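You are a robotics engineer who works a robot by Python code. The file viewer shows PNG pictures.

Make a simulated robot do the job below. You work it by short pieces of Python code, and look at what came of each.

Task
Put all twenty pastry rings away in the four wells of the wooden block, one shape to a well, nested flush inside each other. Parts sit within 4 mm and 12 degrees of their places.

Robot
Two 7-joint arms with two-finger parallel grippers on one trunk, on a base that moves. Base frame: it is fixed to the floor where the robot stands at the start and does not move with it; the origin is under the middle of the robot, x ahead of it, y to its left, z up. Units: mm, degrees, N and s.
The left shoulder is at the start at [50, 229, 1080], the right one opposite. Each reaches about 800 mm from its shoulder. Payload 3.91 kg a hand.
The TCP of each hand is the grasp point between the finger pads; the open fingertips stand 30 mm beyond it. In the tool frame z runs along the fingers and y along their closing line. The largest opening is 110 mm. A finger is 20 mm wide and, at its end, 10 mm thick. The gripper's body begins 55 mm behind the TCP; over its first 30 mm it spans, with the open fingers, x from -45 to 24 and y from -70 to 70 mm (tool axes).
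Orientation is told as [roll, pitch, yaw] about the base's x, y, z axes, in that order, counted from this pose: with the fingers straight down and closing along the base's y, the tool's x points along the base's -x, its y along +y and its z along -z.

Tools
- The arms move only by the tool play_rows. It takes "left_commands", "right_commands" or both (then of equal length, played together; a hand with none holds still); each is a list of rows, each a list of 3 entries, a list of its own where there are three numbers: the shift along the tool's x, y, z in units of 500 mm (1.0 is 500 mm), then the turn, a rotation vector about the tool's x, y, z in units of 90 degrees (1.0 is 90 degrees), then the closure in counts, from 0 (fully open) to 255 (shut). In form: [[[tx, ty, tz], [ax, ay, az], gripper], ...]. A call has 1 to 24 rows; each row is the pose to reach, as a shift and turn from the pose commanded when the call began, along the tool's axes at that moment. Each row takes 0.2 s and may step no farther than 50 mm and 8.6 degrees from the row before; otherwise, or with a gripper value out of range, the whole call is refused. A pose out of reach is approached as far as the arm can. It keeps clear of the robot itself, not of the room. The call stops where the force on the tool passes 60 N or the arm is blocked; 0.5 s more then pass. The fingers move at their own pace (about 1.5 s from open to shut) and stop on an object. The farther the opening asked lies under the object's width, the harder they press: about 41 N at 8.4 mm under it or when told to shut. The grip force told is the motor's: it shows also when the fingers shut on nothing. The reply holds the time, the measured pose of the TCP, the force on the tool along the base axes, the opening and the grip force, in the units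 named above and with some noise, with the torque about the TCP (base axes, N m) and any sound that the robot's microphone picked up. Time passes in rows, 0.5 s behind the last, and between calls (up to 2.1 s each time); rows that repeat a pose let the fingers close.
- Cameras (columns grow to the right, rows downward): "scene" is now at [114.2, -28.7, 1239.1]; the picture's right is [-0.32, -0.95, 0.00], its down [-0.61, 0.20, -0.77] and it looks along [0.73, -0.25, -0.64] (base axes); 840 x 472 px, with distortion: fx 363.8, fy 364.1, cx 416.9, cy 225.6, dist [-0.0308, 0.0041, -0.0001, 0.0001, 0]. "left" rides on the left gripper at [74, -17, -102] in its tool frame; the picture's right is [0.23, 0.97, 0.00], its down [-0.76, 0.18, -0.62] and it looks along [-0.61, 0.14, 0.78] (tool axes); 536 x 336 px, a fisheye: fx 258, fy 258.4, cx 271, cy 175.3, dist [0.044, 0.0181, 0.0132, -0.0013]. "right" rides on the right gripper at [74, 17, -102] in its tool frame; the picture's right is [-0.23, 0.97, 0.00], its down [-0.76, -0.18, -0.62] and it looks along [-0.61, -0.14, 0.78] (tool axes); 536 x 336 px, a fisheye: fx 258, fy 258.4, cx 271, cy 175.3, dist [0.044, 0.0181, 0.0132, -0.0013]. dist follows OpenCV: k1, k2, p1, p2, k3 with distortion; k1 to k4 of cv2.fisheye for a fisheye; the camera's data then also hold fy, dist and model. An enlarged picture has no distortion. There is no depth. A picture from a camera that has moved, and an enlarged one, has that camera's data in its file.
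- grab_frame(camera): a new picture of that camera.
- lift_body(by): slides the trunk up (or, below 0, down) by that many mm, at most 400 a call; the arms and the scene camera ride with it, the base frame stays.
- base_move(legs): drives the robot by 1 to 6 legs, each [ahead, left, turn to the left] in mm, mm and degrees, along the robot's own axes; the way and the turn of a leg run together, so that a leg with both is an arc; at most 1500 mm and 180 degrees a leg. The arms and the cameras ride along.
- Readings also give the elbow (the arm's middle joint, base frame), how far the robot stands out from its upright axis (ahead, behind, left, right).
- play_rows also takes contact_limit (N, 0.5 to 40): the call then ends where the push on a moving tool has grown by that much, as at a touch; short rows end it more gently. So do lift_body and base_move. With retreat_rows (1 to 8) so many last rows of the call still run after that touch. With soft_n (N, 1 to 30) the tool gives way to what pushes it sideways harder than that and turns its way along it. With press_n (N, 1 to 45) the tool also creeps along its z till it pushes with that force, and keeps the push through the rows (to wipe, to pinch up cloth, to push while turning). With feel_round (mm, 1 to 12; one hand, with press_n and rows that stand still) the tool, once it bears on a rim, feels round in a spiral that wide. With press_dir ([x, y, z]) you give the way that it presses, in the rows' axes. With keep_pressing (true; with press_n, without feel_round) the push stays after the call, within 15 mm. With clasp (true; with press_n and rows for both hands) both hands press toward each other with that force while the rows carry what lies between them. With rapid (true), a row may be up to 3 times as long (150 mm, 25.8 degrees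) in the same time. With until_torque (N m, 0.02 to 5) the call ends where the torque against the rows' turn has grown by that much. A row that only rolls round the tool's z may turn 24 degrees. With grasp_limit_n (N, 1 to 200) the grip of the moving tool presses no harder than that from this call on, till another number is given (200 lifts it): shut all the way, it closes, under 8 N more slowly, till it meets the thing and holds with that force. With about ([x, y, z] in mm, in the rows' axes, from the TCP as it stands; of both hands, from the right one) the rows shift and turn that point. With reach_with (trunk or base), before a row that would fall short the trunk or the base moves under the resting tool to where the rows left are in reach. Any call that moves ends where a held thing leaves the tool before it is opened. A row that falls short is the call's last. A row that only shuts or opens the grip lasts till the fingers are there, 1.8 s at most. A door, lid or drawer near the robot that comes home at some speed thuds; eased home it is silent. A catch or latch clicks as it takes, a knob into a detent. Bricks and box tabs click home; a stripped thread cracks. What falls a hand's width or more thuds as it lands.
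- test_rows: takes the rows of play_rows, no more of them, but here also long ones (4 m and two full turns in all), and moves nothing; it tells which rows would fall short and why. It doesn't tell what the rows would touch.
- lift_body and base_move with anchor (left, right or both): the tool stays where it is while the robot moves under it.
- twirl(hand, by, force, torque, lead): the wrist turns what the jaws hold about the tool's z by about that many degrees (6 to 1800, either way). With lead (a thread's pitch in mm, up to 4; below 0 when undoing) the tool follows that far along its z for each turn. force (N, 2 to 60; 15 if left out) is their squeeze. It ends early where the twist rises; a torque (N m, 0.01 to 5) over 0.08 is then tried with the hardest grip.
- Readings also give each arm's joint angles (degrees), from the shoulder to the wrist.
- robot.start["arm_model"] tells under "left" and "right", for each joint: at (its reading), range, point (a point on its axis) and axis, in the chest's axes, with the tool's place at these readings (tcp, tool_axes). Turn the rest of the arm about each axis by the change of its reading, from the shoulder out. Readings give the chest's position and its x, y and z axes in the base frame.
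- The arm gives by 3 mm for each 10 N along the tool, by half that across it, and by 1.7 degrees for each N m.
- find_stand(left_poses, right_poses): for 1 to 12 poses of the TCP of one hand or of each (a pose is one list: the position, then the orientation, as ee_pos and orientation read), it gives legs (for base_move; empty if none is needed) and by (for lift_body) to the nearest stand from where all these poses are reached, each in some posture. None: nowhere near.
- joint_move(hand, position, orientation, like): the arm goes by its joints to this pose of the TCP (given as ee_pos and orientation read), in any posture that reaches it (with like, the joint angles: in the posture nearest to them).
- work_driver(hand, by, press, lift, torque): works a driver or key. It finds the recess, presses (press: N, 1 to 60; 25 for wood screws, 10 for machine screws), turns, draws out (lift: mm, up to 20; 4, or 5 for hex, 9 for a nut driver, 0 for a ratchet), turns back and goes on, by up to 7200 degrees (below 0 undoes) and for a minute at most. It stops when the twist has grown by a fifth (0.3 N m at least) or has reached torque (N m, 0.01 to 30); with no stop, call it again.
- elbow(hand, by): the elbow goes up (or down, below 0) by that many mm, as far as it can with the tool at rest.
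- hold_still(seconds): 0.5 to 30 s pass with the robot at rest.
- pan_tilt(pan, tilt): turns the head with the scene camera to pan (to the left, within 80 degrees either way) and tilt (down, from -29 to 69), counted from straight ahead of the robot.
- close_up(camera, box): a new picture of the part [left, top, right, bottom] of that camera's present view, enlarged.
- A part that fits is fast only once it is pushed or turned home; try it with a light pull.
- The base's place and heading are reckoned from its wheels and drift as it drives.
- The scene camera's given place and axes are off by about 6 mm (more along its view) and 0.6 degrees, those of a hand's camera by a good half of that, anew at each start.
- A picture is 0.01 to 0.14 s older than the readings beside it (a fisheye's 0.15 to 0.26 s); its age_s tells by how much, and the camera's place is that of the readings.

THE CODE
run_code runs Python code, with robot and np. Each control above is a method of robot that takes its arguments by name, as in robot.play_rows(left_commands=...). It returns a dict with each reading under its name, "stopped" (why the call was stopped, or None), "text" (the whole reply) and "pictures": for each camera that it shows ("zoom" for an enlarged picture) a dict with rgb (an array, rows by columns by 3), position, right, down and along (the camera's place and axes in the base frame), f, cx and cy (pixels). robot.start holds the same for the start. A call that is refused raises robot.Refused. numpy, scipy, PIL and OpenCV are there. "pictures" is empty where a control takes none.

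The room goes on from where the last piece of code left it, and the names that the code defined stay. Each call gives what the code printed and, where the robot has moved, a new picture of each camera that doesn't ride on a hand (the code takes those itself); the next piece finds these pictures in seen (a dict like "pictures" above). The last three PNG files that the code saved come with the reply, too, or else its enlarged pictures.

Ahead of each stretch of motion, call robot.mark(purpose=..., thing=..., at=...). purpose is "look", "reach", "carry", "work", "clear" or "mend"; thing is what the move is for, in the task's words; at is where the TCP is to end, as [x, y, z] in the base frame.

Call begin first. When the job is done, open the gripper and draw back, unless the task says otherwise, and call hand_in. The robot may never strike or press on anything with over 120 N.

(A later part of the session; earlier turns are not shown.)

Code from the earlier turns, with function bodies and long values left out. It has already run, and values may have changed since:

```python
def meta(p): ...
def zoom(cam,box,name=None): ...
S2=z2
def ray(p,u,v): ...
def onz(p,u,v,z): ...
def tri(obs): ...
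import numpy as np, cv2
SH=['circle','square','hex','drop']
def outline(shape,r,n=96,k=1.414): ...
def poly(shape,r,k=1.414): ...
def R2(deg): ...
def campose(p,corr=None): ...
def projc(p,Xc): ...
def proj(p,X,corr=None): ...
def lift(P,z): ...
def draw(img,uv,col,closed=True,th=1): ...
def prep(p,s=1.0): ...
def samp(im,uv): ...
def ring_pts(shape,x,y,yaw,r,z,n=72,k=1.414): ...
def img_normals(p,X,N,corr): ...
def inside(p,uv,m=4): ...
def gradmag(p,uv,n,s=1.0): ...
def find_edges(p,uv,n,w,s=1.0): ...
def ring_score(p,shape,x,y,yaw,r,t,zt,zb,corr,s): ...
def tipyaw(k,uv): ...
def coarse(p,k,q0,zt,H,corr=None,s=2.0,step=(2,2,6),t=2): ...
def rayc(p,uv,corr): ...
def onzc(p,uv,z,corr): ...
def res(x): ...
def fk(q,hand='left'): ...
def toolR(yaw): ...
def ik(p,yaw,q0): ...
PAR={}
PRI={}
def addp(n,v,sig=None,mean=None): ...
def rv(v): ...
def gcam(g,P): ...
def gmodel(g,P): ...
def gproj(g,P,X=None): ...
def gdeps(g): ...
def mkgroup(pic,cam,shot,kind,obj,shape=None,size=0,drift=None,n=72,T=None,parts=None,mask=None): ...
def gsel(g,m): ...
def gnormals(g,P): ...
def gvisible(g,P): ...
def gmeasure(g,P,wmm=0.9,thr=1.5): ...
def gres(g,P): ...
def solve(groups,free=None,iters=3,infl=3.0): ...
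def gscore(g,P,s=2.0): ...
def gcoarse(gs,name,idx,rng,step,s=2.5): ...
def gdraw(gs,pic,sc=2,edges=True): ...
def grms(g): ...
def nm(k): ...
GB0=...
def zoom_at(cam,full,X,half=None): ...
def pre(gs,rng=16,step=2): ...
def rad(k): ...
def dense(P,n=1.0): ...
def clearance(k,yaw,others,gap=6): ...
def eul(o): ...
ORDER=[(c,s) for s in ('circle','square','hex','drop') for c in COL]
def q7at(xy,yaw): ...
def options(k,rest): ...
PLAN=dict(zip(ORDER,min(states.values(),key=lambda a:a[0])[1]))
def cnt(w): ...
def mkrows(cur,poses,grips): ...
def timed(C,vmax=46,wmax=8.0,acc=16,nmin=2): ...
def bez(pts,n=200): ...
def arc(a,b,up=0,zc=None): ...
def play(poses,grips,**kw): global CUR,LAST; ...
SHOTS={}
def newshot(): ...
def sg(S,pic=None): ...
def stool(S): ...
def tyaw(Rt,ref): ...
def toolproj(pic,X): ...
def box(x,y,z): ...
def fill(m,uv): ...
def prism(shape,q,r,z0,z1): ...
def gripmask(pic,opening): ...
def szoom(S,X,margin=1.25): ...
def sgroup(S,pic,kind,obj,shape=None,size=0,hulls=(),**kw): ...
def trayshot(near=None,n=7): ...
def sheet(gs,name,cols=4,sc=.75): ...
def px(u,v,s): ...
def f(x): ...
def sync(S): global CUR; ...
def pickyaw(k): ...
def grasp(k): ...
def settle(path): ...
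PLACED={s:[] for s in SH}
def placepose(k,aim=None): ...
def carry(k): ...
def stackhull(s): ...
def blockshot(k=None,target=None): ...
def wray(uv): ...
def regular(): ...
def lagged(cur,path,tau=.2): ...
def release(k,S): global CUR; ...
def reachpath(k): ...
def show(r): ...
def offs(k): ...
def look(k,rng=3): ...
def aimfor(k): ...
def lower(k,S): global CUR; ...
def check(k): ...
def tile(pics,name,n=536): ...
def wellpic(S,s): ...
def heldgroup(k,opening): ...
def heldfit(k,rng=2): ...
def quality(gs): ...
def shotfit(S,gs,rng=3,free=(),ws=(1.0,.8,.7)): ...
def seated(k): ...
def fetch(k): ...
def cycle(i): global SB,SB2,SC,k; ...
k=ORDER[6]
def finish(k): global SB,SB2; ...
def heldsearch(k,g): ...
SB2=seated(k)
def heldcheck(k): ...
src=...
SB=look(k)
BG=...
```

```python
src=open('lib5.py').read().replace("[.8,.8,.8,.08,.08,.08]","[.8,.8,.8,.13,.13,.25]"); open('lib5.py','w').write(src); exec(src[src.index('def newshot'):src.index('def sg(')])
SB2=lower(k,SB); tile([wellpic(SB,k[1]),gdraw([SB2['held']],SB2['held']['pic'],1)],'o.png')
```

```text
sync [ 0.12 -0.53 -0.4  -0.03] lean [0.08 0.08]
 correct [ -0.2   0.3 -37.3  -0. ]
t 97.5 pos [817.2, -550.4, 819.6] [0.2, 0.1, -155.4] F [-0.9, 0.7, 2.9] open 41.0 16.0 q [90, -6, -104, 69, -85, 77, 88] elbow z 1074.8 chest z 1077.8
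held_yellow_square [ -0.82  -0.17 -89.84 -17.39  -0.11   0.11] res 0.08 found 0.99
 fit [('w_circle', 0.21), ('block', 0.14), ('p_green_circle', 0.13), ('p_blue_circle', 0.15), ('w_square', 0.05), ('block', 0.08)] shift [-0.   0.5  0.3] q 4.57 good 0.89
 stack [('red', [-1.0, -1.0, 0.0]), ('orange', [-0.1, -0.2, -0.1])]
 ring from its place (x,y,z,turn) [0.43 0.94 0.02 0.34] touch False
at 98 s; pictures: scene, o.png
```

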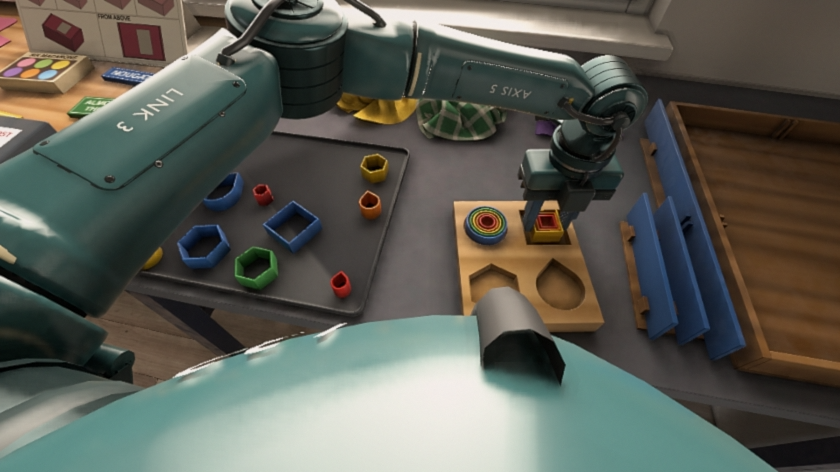

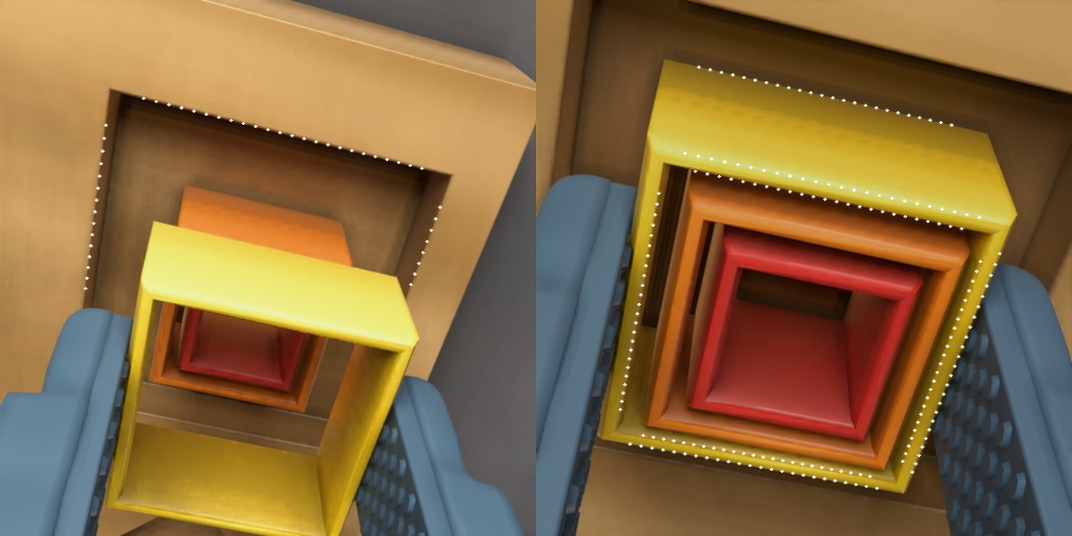

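```python
GD=11.7
cycle(8)
```

```text
sync [0.53 1.08 0.31 0.28] lean [0.11 0.16]
t 99.0 pos [816.3, -548.6, 844.3] [0.2, 0.1, -155.4] F [0.2, 0.3, -0.3] open 51.0 0.2 q [93, -6, -102, 70, -83, 79, 88] elbow z 1088.3 chest z 1077.7
 let go: [('red', [-0.5, -0.9, 0.0]), ('orange', [0.0, -0.2, 0.2]), ('yellow', [0.7, 1.0, 0.2])] res 0.23
('green', 'square') rows 19 lag at rim 2.3 mm 0.1 deg room 34
t 104.2 pos [729.1, 56.1, 808.0] [-0.2, -0.2, -169.4] F [-0.7, 0.0, 0.0] open 50.0 15.8 q [90, 65, -106, 69, -84, 75, 2] elbow z 1072.0 chest z 1079.9
held_green_square [   2.51   -0.17 -179.94  -17.74    0.02    0.51] res 0.1 found 0.98
t 108.3 pos [818.1, -549.8, 855.6] [-0.1, 0.0, -155.9] F [0.5, 0.5, -0.5] open 50.1 16.2 q [94, -6, -102, 69, -82, 80, 87] elbow z 1095.0 chest z 1078.8
held_green_square [   2.59   -0.14 -179.92  -17.99    0.01    0.33] res 0.09 found 1.00
 fit [('w_circle', 0.26), ('block', 0.07), ('p_green_circle', 0.17), ('p_blue_circle', 0.15), ('w_square', 0.05), ('block', 0.15), ('w_hex', 0.01), ('w_drop', 0.08)] shift [-0.1 -0.5  0.3] q 4.73 good 0.85
 stack [('red', [-0.5, -0.9, 0.0]), ('orange', [0.0, -0.2, 0.2]), ('yellow', [0.7, 1.0, 0.2])]
sync [-0.41 -0.93 -1.52 -0.31] lean [0.03 0.05]
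 correct [  0.6   1.1 -36.1   0.2]
t 111.1 pos [818.9, -546.6, 821.6] [-0.1, 0.0, -155.5] F [1.0, -0.7, 0.2] open 50.1 16.4 q [90, -6, -104, 68, -84, 77, 87] elbow z 1076.0 chest z 1078.8
  !! ["stopped in row 11 (left hand): the force on the tool changed by as much as was asked; the commanded pose now lies on the row's line, as far along as the tool got"]
held_green_square [   2.58   -0.13 -179.93  -17.96    0.03    0.31] res 0.1 found 1.00
 fit [('w_circle', 0.19), ('block', 0.11), ('p_green_circle', 0.18), ('p_blue_circle', 0.16), ('w_square', 0.05), ('block', 0.04)] shift [-0.3 -1.1 -0.8] q 4.70 good 0.91
 stack [('red', [-0.5, -0.9, 0.0]), ('orange', [0.0, -0.2, 0.2]), ('yellow', [0.7, 1.0, 0.2])]
 ring from its place (x,y,z,turn) [-0.52  0.05  0.16  0.19] touch True
at 111 s; pictures: scene, o.png
```

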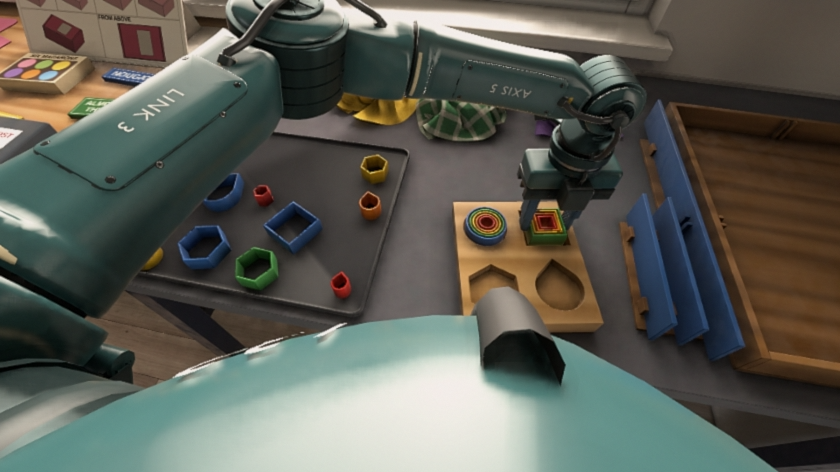

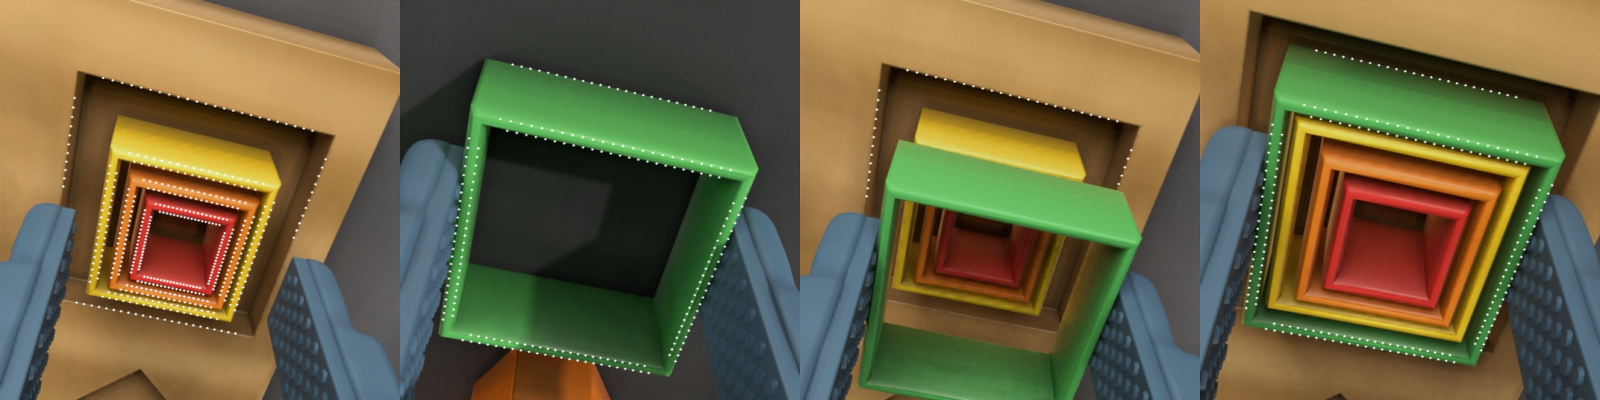

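```python
cycle(9)
```

```text
sync [-0.71 -0.3  -0.98  0.16] lean [-0.06 -0.01]
t 112.5 pos [818.6, -548.1, 848.8] [-0.1, 0.1, -155.5] F [0.5, 0.4, -0.3] open 59.7 0.0 q [93, -6, -102, 69, -83, 80, 87] elbow z 1088.2 chest z 1078.8
 let go: [('red', [-0.7, -1.5, -0.4]), ('orange', [-0.5, -0.7, 0.1]), ('yellow', [0.1, 1.3, 0.0]), ('green', [-1.1, -0.1, 0.0])] res 0.34
('blue', 'square') rows 14 lag at rim 2.2 mm 0.2 deg room 30
t 116.1 pos [672.9, -198.0, 808.1] [0.0, 0.2, 165.9] F [0.1, 0.1, -0.4] open 59.3 12.6 q [94, 64, -111, 119, -97, 74, 30] elbow z 1081.5 chest z 1080.8
held_blue_square [  1.51  -0.25 -89.97 -18.57  -0.08   0.2 ] res 0.1 found 1.00
 neighbours 3 good 0.88 tool-goal [1.6 1.2 0.3] rim z in hand -18.64 +- 0.10
held_blue_square [  1.52  -0.23 -89.93 -18.63  -0.04   0.16] res 0.09 found 1.00
t 119.2 pos [818.9, -550.7, 859.9] [-0.2, 0.0, 114.4] F [-0.2, 0.2, -0.2] open 59.2 12.7 q [92, -6, -99, 70, -85, 82, -2] elbow z 1093.0 chest z 1081.0
held_blue_square [  1.39  -0.24 -89.94 -18.5    0.01  -0.19] res 0.14 found 1.00
 fit [('w_circle', 0.15), ('p_green_circle', 0.14), ('p_blue_circle', 0.1), ('w_square', 0.12), ('block', 0.11), ('w_drop', 0.07), ('block', 0.03)] shift [0.6 0.9 1.4] q 4.20 good 0.92
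 stack [('red', [-0.7, -1.5, -0.4]), ('orange', [-0.5, -0.7, 0.1]), ('yellow', [0.1, 1.3, 0.0]), ('green', [-1.1, -0.1, 0.0])]
sync [ 1.59  1.28  2.16 -0.04] lean [0.13 0.01]
 correct [ -1.4  -0.8 -40.1   0. ]
t 121.9 pos [816.4, -551.4, 822.8] [-0.1, 0.0, 114.3] F [0.7, -0.3, -0.1] open 59.2 12.7 q [89, -6, -102, 69, -87, 79, -2] elbow z 1068.7 chest z 1081.0
  !! ["stopped in row 10 (left hand): the force on the tool changed by as much as was asked; the commanded pose now lies on the row's line, as far along as the tool got"]
held_blue_square [  1.42  -0.19 -89.99 -18.55   0.03  -0.09] res 0.15 found 0.90
 searched [(4.16, [1.9, -0.2, -89.9, -19.3, -0.0, -0.9]), (4.06, [3.5, -0.2, -89.9, -23.5, -0.1, -0.7]), (3.99, [1.1, -0.2, -90.0, -18.0, -0.1, 0.2])] 0.18 0.9953703703703703
held_blue_square [  1.92  -0.22 -89.96 -19.45   0.01  -0.97] res 0.18 found 1.00
 fit [('block', 0.08), ('w_drop', 0.07), ('block', 0.06)] shift [ 0.  -0.7 -0.2] q 4.04 good 0.97
 stack [('red', [-0.7, -1.5, -0.4]), ('orange', [-0.5, -0.7, 0.1]), ('yellow', [0.1, 1.3, 0.0]), ('green', [-1.1, -0.1, 0.0])]
 ring from its place (x,y,z,turn) [-0.75 -0.33  0.29 -0.06] touch True
at 122 s; pictures: scene, o.png
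```

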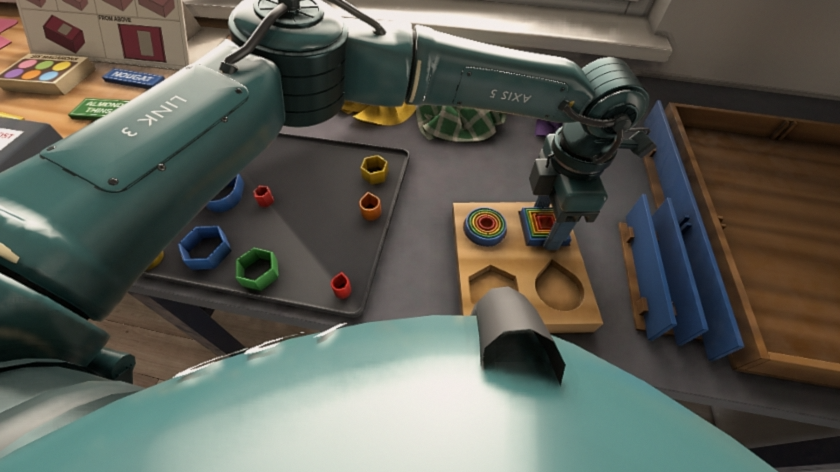

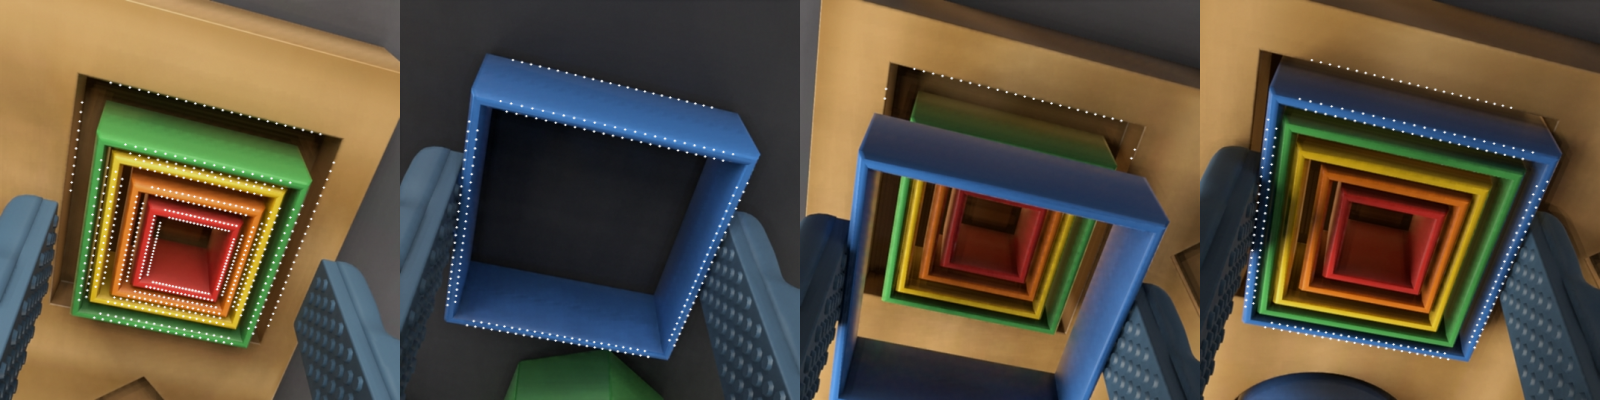

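```python
def check(k):
    """after letting go: where the rings of this well stand (the hand may still have been moving in the picture)"""
    S=blockshot(None,k[1]); n_=S['name']; PRI[n_][1][:]=[1.5,1.5,4,.15,.15,.25]; gs=S['groups']; v=PAR[n_]
    base=[g for g in gs if g['kind']!='placed']; out=[]
    for z in(-6,-4.5,-3,-1.5,0):
        v[:]=0; v[2]=z; gcoarse(gs,n_,[0,1],1.5,.75,2.0)
        for w in(1,.8):
            for g in base: gmeasure(g,PAR,w)
            solve(base,free=[n_],iters=2)
        out.append((quality(base)+quality(gs),v.copy()))
    v[:]=max(out,key=lambda a:a[0])[1]
    shotfit(S,gs,0,['p_'+nm(j) for s in SH for j in PLACED[s]],ws=(.8,.7,.6))
    print(' let go:',[(j[0],offs(j).round(1).tolist()) for j in PLACED[k[1]]],'res',max(grms(g) or 0 for g in gs),'good %.2f'%S['good'],v.round(1))
    assert all(np.linalg.norm(offs(j)[:2])<2.2 and abs(offs(j)[2])<4 for j in PLACED[k[1]])
    return S
cycle(10)
```

```text
sync [-0.09 -0.72 -0.55 -0.04] lean [ 0.16 -0.18]
t 123.3 pos [816.9, -550.6, 848.6] [0.0, 0.0, 114.3] F [0.7, -1.5, 0.1] open 68.1 0.1 q [91, -6, -100, 70, -86, 81, -2] elbow z 1080.9 chest z 1081.0
 let go: [('red', [-1.0, -1.1, -0.6]), ('orange', [-0.1, -0.2, -0.1]), ('yellow', [0.5, 1.1, 0.0]), ('green', [-0.9, -0.0, -0.1]), ('blue', [-0.9, -0.6, -0.1])] res 0.22 good 0.97 [-0.6 -0.6 -4.9 -0.1  0.1 -0.1]
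('red', 'hex') rows 16 lag at rim 2.1 mm 0.0 deg room 35
t 127.3 pos [705.0, -117.2, 806.6] [0.1, -0.2, 109.1] F [-0.4, 0.4, -0.2] open 23.5 13.9 q [90, 67, -106, 104, -94, 75, -45] elbow z 1079.7 chest z 1081.0
held_red_hex [ -0.39  -0.12 -30.04 -17.05   0.02   0.25] res 0.11 found 1.00
 neighbours 1 good 0.82 tool-goal [-0.1  0.1 -0.5] rim z in hand -17.82 +- 0.45
held_red_hex [ -0.13  -0.1  -30.04 -17.53   0.04   0.29] res 0.12 found 1.00
t 130.6 pos [689.2, -511.5, 856.9] [-0.1, 0.0, 144.3] F [0.3, 0.0, 0.4] open 23.4 13.5 q [94, 9, -100, 108, -89, 80, 51] elbow z 1100.2 chest z 1079.9
held_red_hex [ -0.05  -0.18 -29.99 -17.83   0.07   0.3 ] res 0.13 found 1.00
 fit [('w_circle', 0.13), ('block', 0.02), ('p_green_circle', 0.08), ('p_blue_circle', 0.1), ('w_hex', 0.05), ('w_drop', 0.02), ('block', 0.01)] shift [ 0.1 -0.2 -0.6] q 5.18 good 0.99
 stack []
sync [-0.16 -0.46 -1.5  -0.17] lean [0.04 0.02]
 correct [  0.1   0.2 -36.    0.1]
t 133.7 pos [688.4, -509.7, 821.1] [-0.1, 0.0, 144.3] F [-0.2, -0.3, 1.3] open 23.4 13.5 q [91, 8, -104, 107, -93, 77, 52] elbow z 1083.0 chest z 1079.9
  !! ["stopped in row 12 (left hand): the force on the tool changed by as much as was asked; the commanded pose now lies on the row's line, as far along as the tool got"]
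held_red_hex [ -0.15  -0.14 -30.   -17.73   0.1    0.27] res 0.09 found 1.00
 fit [('w_circle', 0.17), ('block', 0.04), ('p_green_circle', 0.08), ('p_blue_circle', 0.11), ('w_hex', 0.06), ('w_drop', 0.04), ('block', 0.01)] shift [ 0.3 -0.2 -0.7] q 5.14 good 0.97
 stack []
 ring from its place (x,y,z,turn) [-0.25  0.94  0.01 -0.16] touch True
at 134 s; pictures: scene, o.png
```

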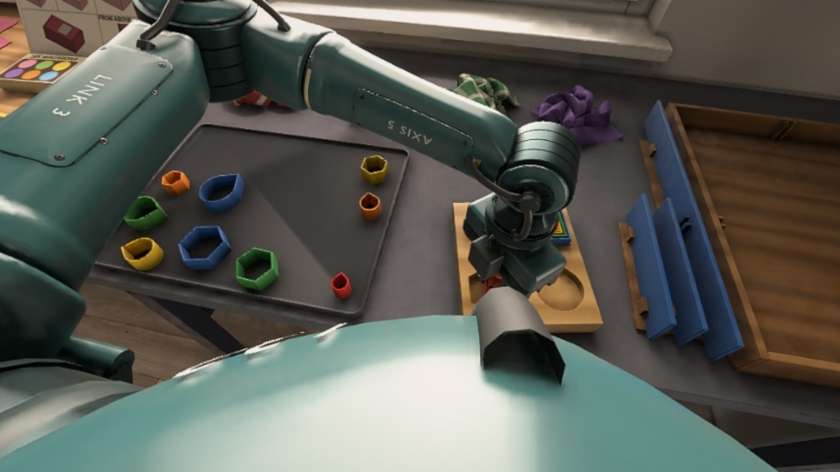

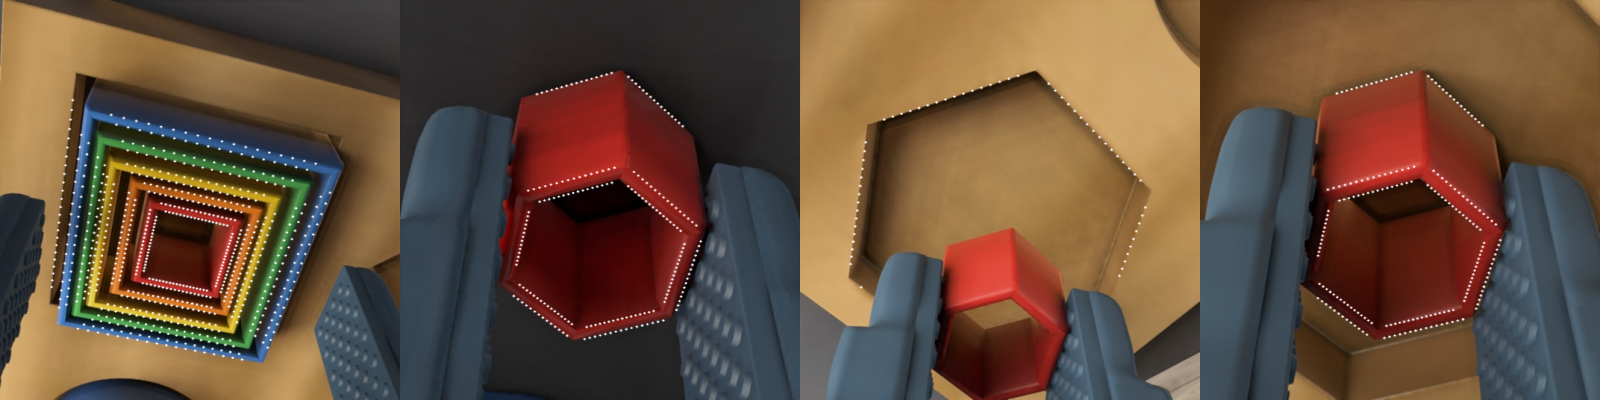

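```python
cycle(11)
```

```text
sync [-0.25  0.97 -0.85 -0.15] lean [ 0.07 -0.06]
t 135.0 pos [687.3, -510.3, 844.9] [0.0, 0.0, 144.3] F [0.1, -0.6, 0.1] open 32.4 0.2 q [93, 9, -101, 108, -90, 79, 52] elbow z 1095.4 chest z 1079.9
 let go: [('red', [-0.2, 0.8, -0.2])] res 0.18 good 0.99 [ 0.5 -0.2 -5.6  0.  -0.  -0. ]
('orange', 'hex') rows 18 lag at rim 2.1 mm 0.1 deg room 26
t 139.9 pos [666.7, 41.2, 808.5] [-0.1, 0.0, 162.8] F [0.6, 0.5, 0.5] open 32.4 12.7 q [89, 78, -103, 87, -90, 75, -20] elbow z 1076.5 chest z 1081.3
held_orange_hex [  -1.46   -0.19 -150.01  -19.21    0.1     0.42] res 0.13 found 1.00
 neighbours 1 good 0.93 tool-goal [-1.7 -1.4  1.3] rim z in hand -19.64 +- 0.38
held_orange_hex [  -1.25   -0.17 -150.02  -19.58    0.14    0.44] res 0.13 found 1.00
t 143.8 pos [688.7, -509.5, 860.2] [-0.2, 0.0, 144.6] F [0.1, -1.3, -0.2] open 32.4 12.1 q [94, 9, -100, 108, -89, 80, 52] elbow z 1098.4 chest z 1080.8
held_orange_hex [  -1.28   -0.21 -150.04  -19.64    0.15    0.4 ] res 0.15 found 1.00
 fit [('w_circle', 0.1), ('block', 0.04), ('p_green_circle', 0.07), ('p_blue_circle', 0.11), ('w_hex', 0.08), ('w_drop', 0.03), ('block', 0.07)] shift [0.  0.3 0.4] q 5.22 good 0.96
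 stack [('red', [-0.2, 0.8, -0.2])]
sync [-0.18  0.69  0.51  0.13] lean [0.13 0.11]
 correct [ -0.   -0.1 -38.3  -0.1]
t 146.6 pos [688.5, -509.9, 822.3] [-0.2, 0.1, 144.6] F [0.4, 0.9, -0.3] open 32.4 11.7 q [91, 8, -103, 107, -93, 77, 52] elbow z 1083.6 chest z 1080.8
  !! ["stopped in row 11 (left hand): the force on the tool changed by as much as was asked; the commanded pose now lies on the row's line, as far along as the tool got"]
held_orange_hex [  -1.37   -0.13 -149.99  -19.61   -0.      0.16] res 0.12 found 1.00
 fit [('w_circle', 0.09), ('block', 0.0), ('p_green_circle', 0.07), ('p_blue_circle', 0.12), ('w_hex', 0.09), ('w_drop', 0.04), ('block', 0.0)] shift [-0.1 -0.7 -0.1] q 5.11 good 0.99
 stack [('red', [-0.2, 0.8, -0.2])]
 ring from its place (x,y,z,turn) [-0.21 -0.36  0.31  0.18] touch True
at 147 s; pictures: scene, o.png
```

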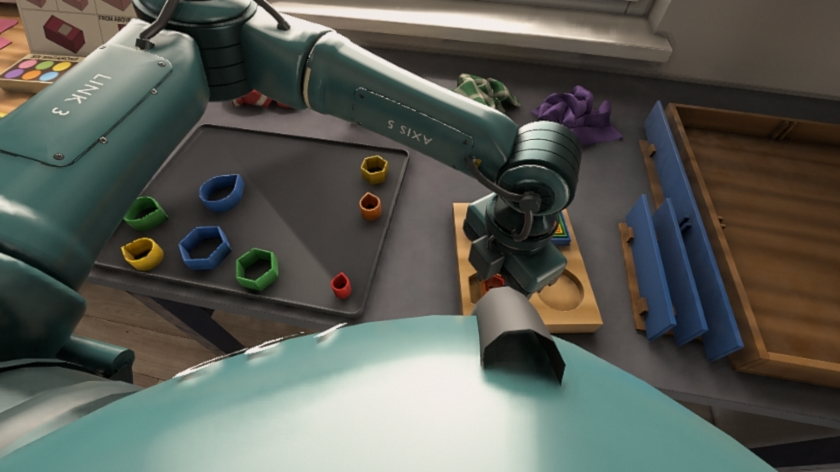

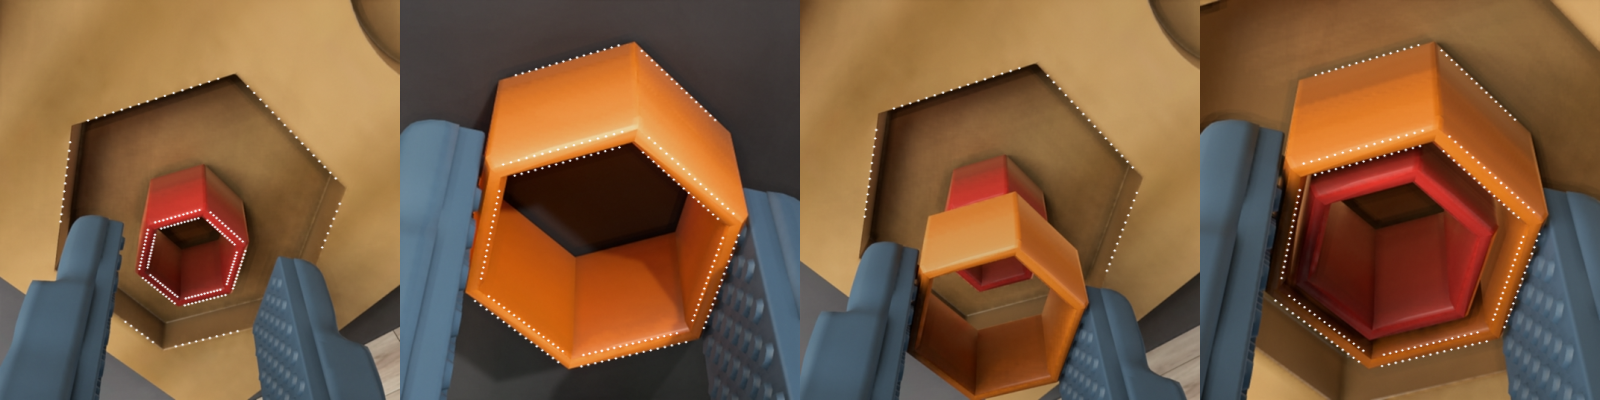

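```python
cycle(12)
```

```text
sync [-0.07 -0.67  0.12  0.18] lean [0.12 0.02]
t 148.0 pos [688.2, -509.4, 849.1] [-0.1, 0.1, 144.6] F [0.0, -0.8, -0.1] open 41.4 0.1 q [93, 9, -101, 108, -90, 79, 52] elbow z 1095.2 chest z 1080.8
 let go: [('red', [-0.1, 0.6, 0.4]), ('orange', [-0.0, -0.2, 0.3])] res 0.19 good 0.99 [-0.4 -0.8 -4.9 -0.  -0.  -0. ]
('yellow', 'hex') rows 13 lag at rim 1.9 mm 0.1 deg room 25
t 151.3 pos [834.6, -254.3, 807.4] [0.0, 0.1, 131.0] F [-0.2, 0.7, -0.2] open 41.4 15.1 q [88, 34, -102, 82, -90, 76, -13] elbow z 1067.8 chest z 1083.6
held_yellow_hex [  0.45  -0.24 -90.01 -17.61   0.04   0.35] res 0.08 found 1.00
t 154.0 pos [690.8, -513.1, 858.4] [-0.3, 0.0, 144.2] F [0.2, 0.6, -0.6] open 41.4 15.2 q [95, 8, -100, 107, -88, 80, 51] elbow z 1099.9 chest z 1079.0
held_yellow_hex [  0.32  -0.2  -90.01 -17.47   0.     0.39] res 0.13 found 0.99
 fit [('w_circle', 0.11), ('block', 0.07), ('p_green_circle', 0.06), ('p_blue_circle', 0.09), ('w_hex', 0.08), ('w_drop', 0.03), ('block', 0.07)] shift [-0.  -0.5  1.6] q 5.25 good 0.98
 stack [('red', [-0.1, 0.6, 0.4]), ('orange', [-0.0, -0.2, 0.3])]
sync [ 0.36 -1.4   1.96 -0.36] lean [0.14 0.16]
 correct [ -0.3   0.8 -39.9   0.3]
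t 156.6 pos [689.4, -511.2, 821.2] [-0.1, -0.1, 144.6] F [-0.9, 0.1, 0.9] open 41.4 14.8 q [91, 8, -104, 106, -93, 77, 52] elbow z 1080.0 chest z 1079.0
  !! ["stopped in row 10 (left hand): the force on the tool changed by as much as was asked; the commanded pose now lies on the row's line, as far along as the tool got"]
held_yellow_hex [  0.29  -0.26 -89.96 -17.66   0.01  -0.14] res 0.09 found 0.99
 fit [('w_circle', 0.06), ('block', 0.0), ('p_green_circle', 0.08), ('p_blue_circle', 0.11), ('w_hex', 0.06), ('block', 0.07), ('w_drop', 0.05), ('block', 0.01)] shift [-0.2 -0.4 -0.7] q 5.21 good 0.99
 stack [('red', [-0.1, 0.6, 0.4]), ('orange', [-0.0, -0.2, 0.3])]
 ring from its place (x,y,z,turn) [-0.6  -0.06  0.47  0.17] touch True
at 157 s; pictures: scene, o.png
```

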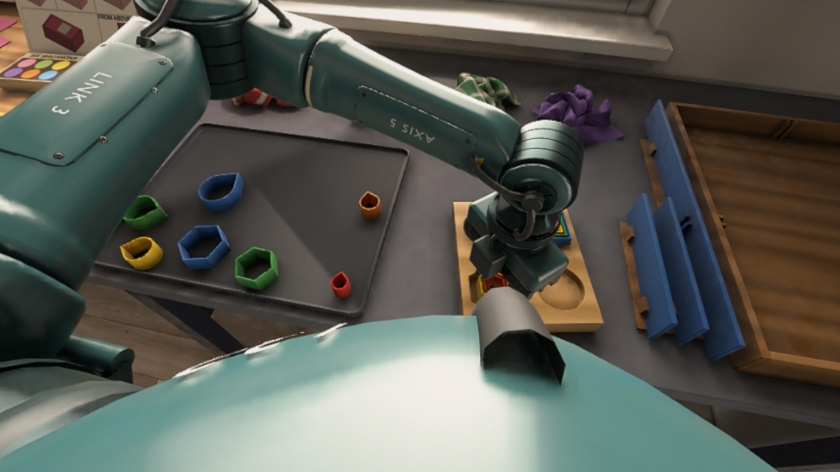

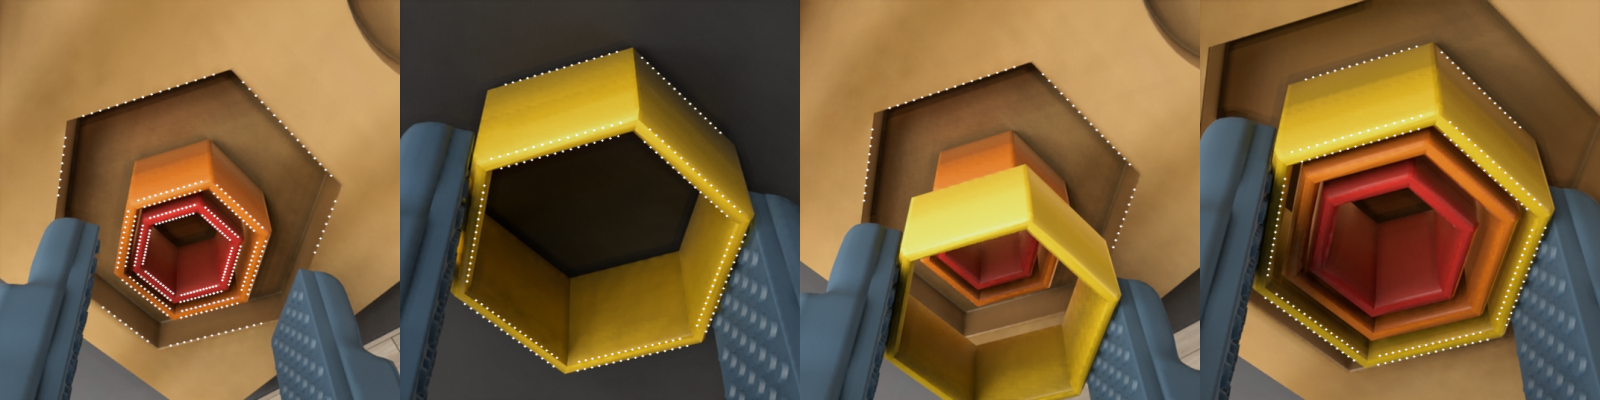

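```python
cycle(13)
```

```text
sync [-0.53 -0.07 -0.56  0.05] lean [0.03 0.1 ]
t 158.1 pos [690.1, -510.1, 846.7] [-0.1, 0.0, 144.6] F [0.5, 0.7, -0.3] open 51.5 0.2 q [94, 9, -101, 108, -90, 79, 52] elbow z 1093.5 chest z 1079.0
 let go: [('red', [-0.1, 0.7, 0.5]), ('orange', [-0.1, -0.2, 0.3]), ('yellow', [-0.4, 0.2, 0.5])] res 0.18 good 0.99 [-0.5  0.1 -1.3 -0.  -0.  -0.1]
('green', 'hex') rows 13 lag at rim 2.1 mm 0.1 deg room 22
t 161.7 pos [590.3, -190.5, 806.6] [0.2, 0.2, 159.7] F [-0.2, -0.2, 0.8] open 50.1 16.0 q [89, 78, -109, 134, -104, 76, 26] elbow z 1074.3 chest z 1080.4
held_green_hex [  -0.13   -0.22 -149.96  -17.03    0.      0.34] res 0.12 found 0.98
 neighbours 2 good 0.77 tool-goal [-0.1  1.7 -1.6] rim z in hand -16.75 +- 0.16
held_green_hex [  -0.28   -0.25 -150.    -16.8    -0.09    0.48] res 0.13 found 1.00
t 164.6 pos [689.0, -511.2, 858.2] [-0.1, 0.2, 144.6] F [0.4, -0.7, -0.3] open 50.2 16.5 q [95, 9, -100, 108, -89, 80, 52] elbow z 1098.3 chest z 1078.2
held_green_hex [  -0.46   -0.18 -149.95  -16.68   -0.04    0.38] res 0.13 found 1.00
 fit [('w_circle', 0.16), ('block', 0.03), ('p_green_circle', 0.08), ('p_blue_circle', 0.12), ('w_hex', 0.06), ('w_drop', 0.03), ('block', 0.06)] shift [ 0.4 -0.2  0.7] q 5.22 good 0.97
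 stack [('red', [-0.1, 0.7, 0.5]), ('orange', [-0.1, -0.2, 0.3]), ('yellow', [-0.4, 0.2, 0.5])]
sync [ 0.73 -0.46  1.46  0.19] lean [ 0.35 -0.1 ]
 correct [ -0.7   0.5 -39.4  -0.1]
t 167.2 pos [689.3, -510.6, 819.6] [-0.1, 0.2, 144.7] F [0.2, 0.3, -0.2] open 50.2 16.0 q [91, 8, -104, 107, -93, 76, 52] elbow z 1079.9 chest z 1080.8
  !! ["stopped in row 10 (left hand): the force on the tool changed by as much as was asked; the commanded pose now lies on the row's line, as far along as the tool got"]
held_green_hex [  -0.42   -0.23 -149.95  -16.8    -0.19    0.3 ] res 0.12 found 1.00
 fit [('w_circle', 0.12), ('block', 0.03), ('p_green_circle', 0.09), ('p_blue_circle', 0.1), ('w_hex', 0.07), ('block', 0.05), ('w_drop', 0.04), ('block', 0.0)] shift [ 0.1 -0.2  0.1] q 5.20 good 0.98
 stack [('red', [-0.1, 0.7, 0.5]), ('orange', [-0.1, -0.2, 0.3]), ('yellow', [-0.4, 0.2, 0.5])]
 ring from its place (x,y,z,turn) [0.01 0.67 0.43 0.29] touch True
at 167 s; pictures: scene, o.png
```

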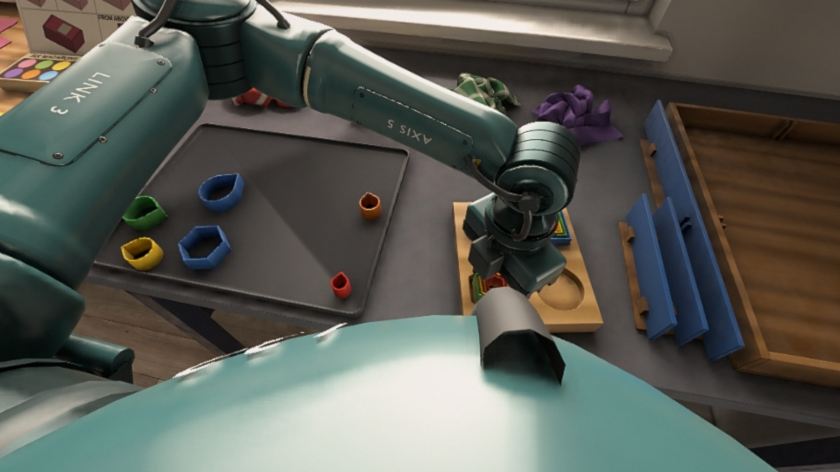

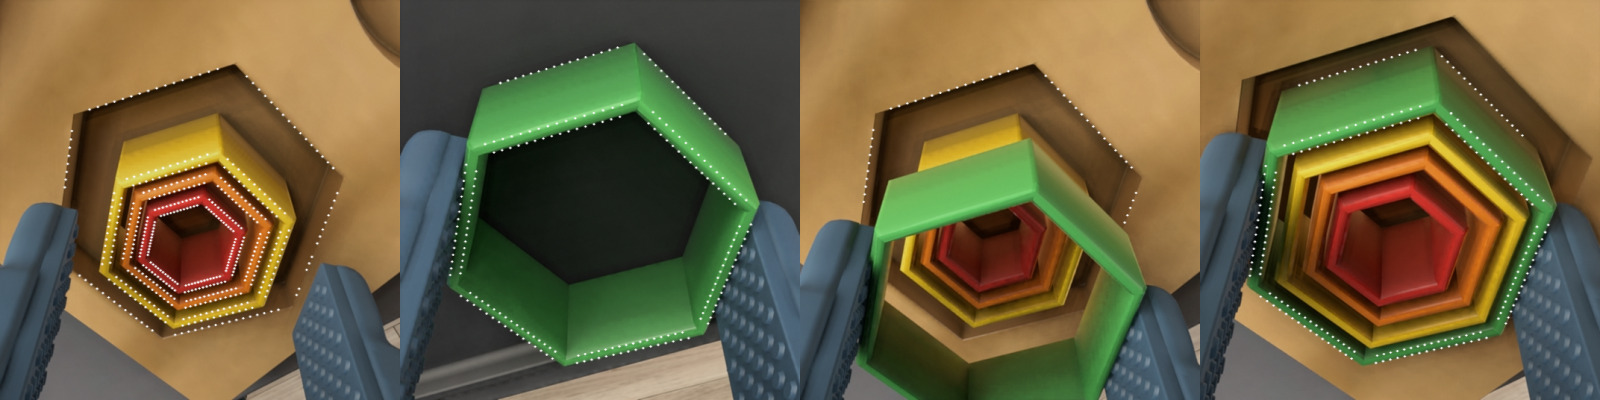

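```python
GD=11.0
cycle(14)
```

```text
sync [0.31 0.47 0.13 0.18] lean [ 0.27 -0.16]
t 168.8 pos [689.3, -508.3, 845.6] [-0.1, 0.3, 144.7] F [0.0, -0.2, -0.9] open 59.9 0.0 q [94, 9, -102, 108, -90, 78, 52] elbow z 1093.2 chest z 1080.8
 let go: [('red', [-0.0, 0.6, 0.4]), ('orange', [-0.0, -0.3, 0.4]), ('yellow', [-0.4, 0.4, 0.8]), ('green', [0.2, 0.7, 0.7])] res 0.16 good 0.91 [-1.  -0.5 -3.8 -0.  -0.  -0.1]
('blue', 'hex') rows 15 lag at rim 2.1 mm 0.2 deg room 28
t 172.9 pos [590.5, -98.7, 807.4] [0.1, -0.1, 177.2] F [0.0, -0.1, -0.4] open 59.3 12.9 q [90, 89, -107, 124, -100, 76, 22] elbow z 1077.5 chest z 1083.1
held_blue_hex [   2.09   -0.21 -149.93  -18.44   -0.01    0.72] res 0.13 found 0.99
 neighbours 1 good 0.86 tool-goal [ 2.1  0.4 -0.5] rim z in hand -18.51 +- 0.44
held_blue_hex [   2.07   -0.2  -149.93  -18.41   -0.03    0.72] res 0.13 found 0.99
t 176.2 pos [691.2, -508.5, 858.7] [0.0, 0.0, -155.9] F [-0.1, -0.3, -0.7] open 59.2 14.0 q [96, 9, -101, 107, -88, 79, 110] elbow z 1109.0 chest z 1080.7
held_blue_hex [   1.43   -0.16 -150.07  -18.11   -0.02    0.88] res 0.17 found 0.80
 searched [(3.74, [2.2, -0.2, -150.0, -21.3, -0.2, 1.1]), (3.72, [2.2, -0.2, -150.0, -21.3, -0.2, 1.1]), (3.5, [1.7, -0.2, -150.0, -21.2, -0.2, -0.0])] 0.09 0.9910714285714286
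held_blue_hex [   2.27   -0.22 -149.95  -21.4    -0.16    0.99] res 0.09 found 0.99
 fit [('w_circle', 0.05), ('p_green_circle', 0.2), ('p_blue_circle', 0.19), ('w_square', 0.22), ('block', 0.16), ('p_green_square', 0.08), ('p_blue_square', 0.05), ('w_hex', 0.02), ('w_drop', 0.05), ('block', 0.04)] shift [-0.2  0.2  0.7] q 5.31 good 0.99
 stack [('red', [-0.0, 0.6, 0.4]), ('orange', [-0.0, -0.3, 0.4]), ('yellow', [-0.4, 0.4, 0.8]), ('green', [0.2, 0.7, 0.7])]
sync [-0.13  1.39  0.69 -0.29] lean [-0.05 -0.08]
 correct [  0.3  -0.6 -35.5   0.3]
t 178.8 pos [691.1, -510.1, 825.3] [-0.1, 0.0, -155.4] F [0.6, 0.8, 0.0] open 59.2 13.7 q [92, 8, -104, 106, -92, 76, 111] elbow z 1088.9 chest z 1080.7
  !! ["stopped in row 10 (left hand): the force on the tool changed by as much as was asked; the commanded pose now lies on the row's line, as far along as the tool got"]
held_blue_hex [   2.01   -0.14 -149.99  -21.31   -0.31    0.5 ] res 0.13 found 0.98
 fit [('w_circle', 0.08), ('p_green_circle', 0.17), ('p_blue_circle', 0.2), ('w_square', 0.06), ('block', 0.17), ('p_green_square', 0.11), ('p_blue_square', 0.13), ('w_hex', None), ('block', 0.08), ('w_drop', 0.08), ('block', 0.07)] shift [ 0.3 -0.8 -0.7] q 4.65 good 0.99
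 stack [('red', [-0.0, 0.6, 0.4]), ('orange', [-0.0, -0.3, 0.4]), ('yellow', [-0.4, 0.4, 0.8]), ('green', [0.2, 0.7, 0.7])]
 ring from its place (x,y,z,turn) [ 0.04 -0.58  0.78  0.12] touch True
at 179 s; pictures: scene, o.png
```

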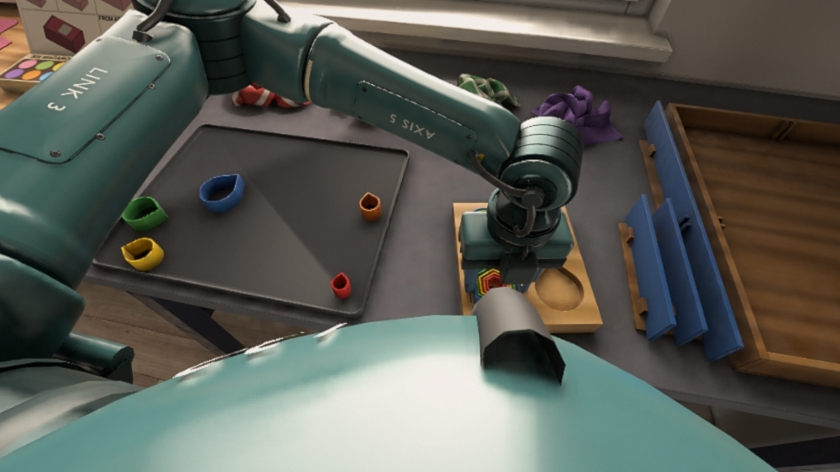

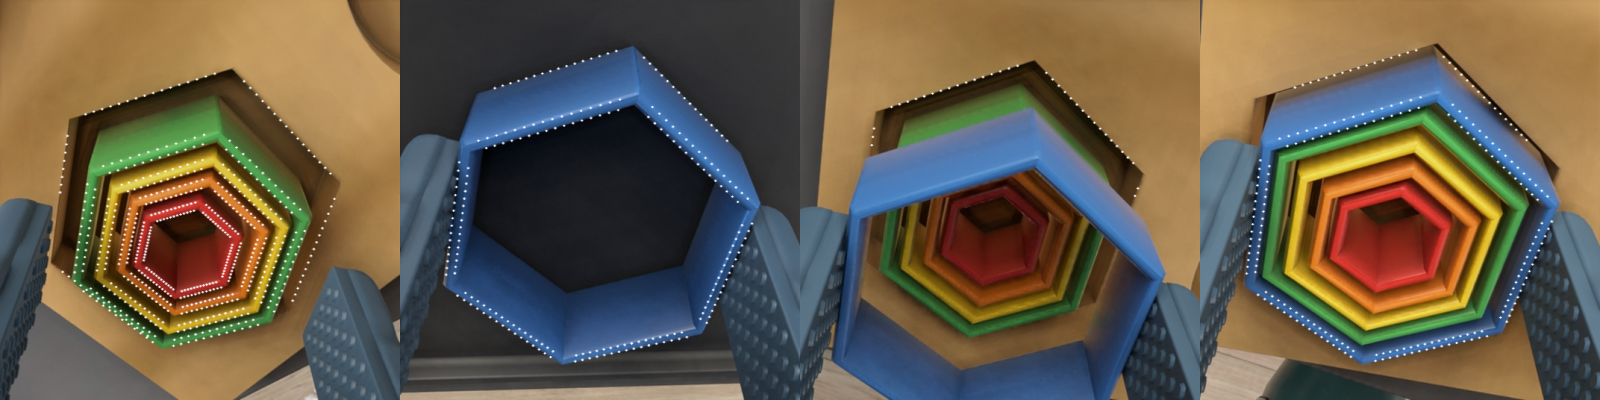

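```python
g=[g for g in GB0 if g['cam']=='scene'][0]; o,Rc=gcam(g,PAR)
def sray(u,v): return Rc@np.array([(u-S2['cx'])/S2['f'],(v-S2['cy'])/S2['f'],1])
d=sray(792,228); B=o+d*(765-o[2])/d[2]; e=sray(830,124); t=(B-o)[:2]@e[:2]/(e[:2]@e[:2]); print('panel foot',B.round(),'top',(o+t*e).round())
d=sray(472,64); B2=o+d*(765-o[2])/d[2]; print(B2.round()); u=(B2-B)[:2]/np.linalg.norm((B2-B)[:2]); print('distance from teardrop well',abs(u[0]*(PAR['w_drop'][1]-B[1])-u[1]*(PAR['w_drop'][0]-B[0])))
print([ (j,np.round(PLAN[j]).tolist(),PAR[nm(j)].round(1).tolist()) for j in ORDER[15:]])
```

```text
panel foot [ 713. -720.  765.] top [ 713. -719.  821.]
[ 913. -671.  765.]
distance from teardrop well 122.41710684078
[(('red', 'drop'), [200.0, 204.0, 99.0], [614.9, -317.7, 20.4]), (('orange', 'drop'), [216.0, 204.0, 99.0], [755.2, -288.1, 35.5]), (('yellow', 'drop'), [287.0, 204.0, 24.0], [541.7, -23.2, 107.1]), (('green', 'drop'), [112.0, 204.0, 72.0], [597.2, 40.6, -68.2]), (('blue', 'drop'), [166.0, 204.0, 99.0], [681.2, -45.7, -13.9])]
at 179 s; pictures: none, as the robot has not moved
```

```python
GD=11.7
cycle(15)
```

```text
sync [-0.01 -0.71 -0.7   0.03] lean [-0.01 -0.02]
t 180.2 pos [689.6, -509.3, 851.2] [-0.1, 0.0, -155.4] F [-0.1, -0.5, 0.8] open 68.2 0.0 q [95, 9, -102, 107, -89, 78, 111] elbow z 1103.2 chest z 1080.7
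 let go: [('red', [0.2, 0.7, 0.3]), ('orange', [0.0, -0.3, 0.5]), ('yellow', [-0.4, 0.3, 0.5]), ('green', [0.3, 0.6, 0.3]), ('blue', [0.3, -0.8, 0.5])] res 0.21 good 0.94 [ 0.5 -1.1 -5.3 -0.1 -0.1 -0.1]
('red', 'drop') rows 11 lag at rim 1.7 mm 0.0 deg room 99
t 183.3 pos [614.1, -316.8, 806.3] [0.0, 0.3, -159.4] F [0.2, 0.2, -0.3] open 23.9 15.7 q [91, 50, -111, 135, -104, 76, 96] elbow z 1077.0 chest z 1079.6
held_red_drop [   1.82   -0.24 -177.87  -18.27   -0.05    0.19] res 0.19 found 0.80
t 186.1 pos [727.2, -589.1, 857.9] [0.1, -0.1, -158.0] F [-0.3, 1.4, 0.5] open 23.9 15.6 q [94, -7, -100, 88, -86, 80, 104] elbow z 1094.8 chest z 1081.1
held_red_drop [   1.39   -0.24 -175.81  -18.16   -0.08    0.51] res 0.27 found 0.68
 searched [(2.62, [0.0, -0.2, -179.6, -17.5, 0.1, 0.6]), (2.61, [0.0, -0.2, -179.6, -17.5, 0.1, 0.6]), (2.61, [0.0, -0.2, -179.6, -17.5, 0.1, 0.6])] 0.11 0.9908675799086758
held_red_drop [  -0.04   -0.15 -179.63  -17.34    0.13    0.54] res 0.12 found 0.98
 fit [('w_square', 0.03), ('block', 0.05), ('p_green_square', 0.05), ('p_blue_square', 0.09), ('w_hex', 0.05), ('block', 0.05), ('p_green_hex', 0.17), ('p_blue_hex', 0.24), ('w_drop', 0.07)] shift [ 0.6 -0.2 -0.5] q 5.14 good 0.88
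 stack []
sync [ 0.46  0.72 -0.8  -0.1 ] lean [ 0.13 -0.04]
 correct [ -2.2  -1.  -38.    1.8]
t 189.3 pos [725.7, -591.6, 820.7] [0.1, 0.0, -156.0] F [0.1, 0.7, 0.1] open 23.9 15.8 q [90, -8, -103, 86, -89, 77, 106] elbow z 1076.0 chest z 1081.1
  !! ["stopped in row 12 (left hand): the force on the tool changed by as much as was asked; the commanded pose now lies on the row's line, as far along as the tool got"]
held_red_drop [  -0.14   -0.16 -179.5   -17.17    0.1     0.45] res 0.13 found 0.96
 fit [('w_square', 0.12), ('block', 0.1), ('p_green_square', 0.06), ('p_blue_square', 0.24), ('w_hex', 0.01), ('block', 0.04), ('p_green_hex', 0.15), ('p_blue_hex', 0.21), ('w_drop', 0.09)] shift [-0.1 -0.5 -0.3] q 4.88 good 0.97
 stack []
 ring from its place (x,y,z,turn) [-0.2  -0.98  0.76  0.13] touch True
at 189 s; pictures: scene, o.png
```

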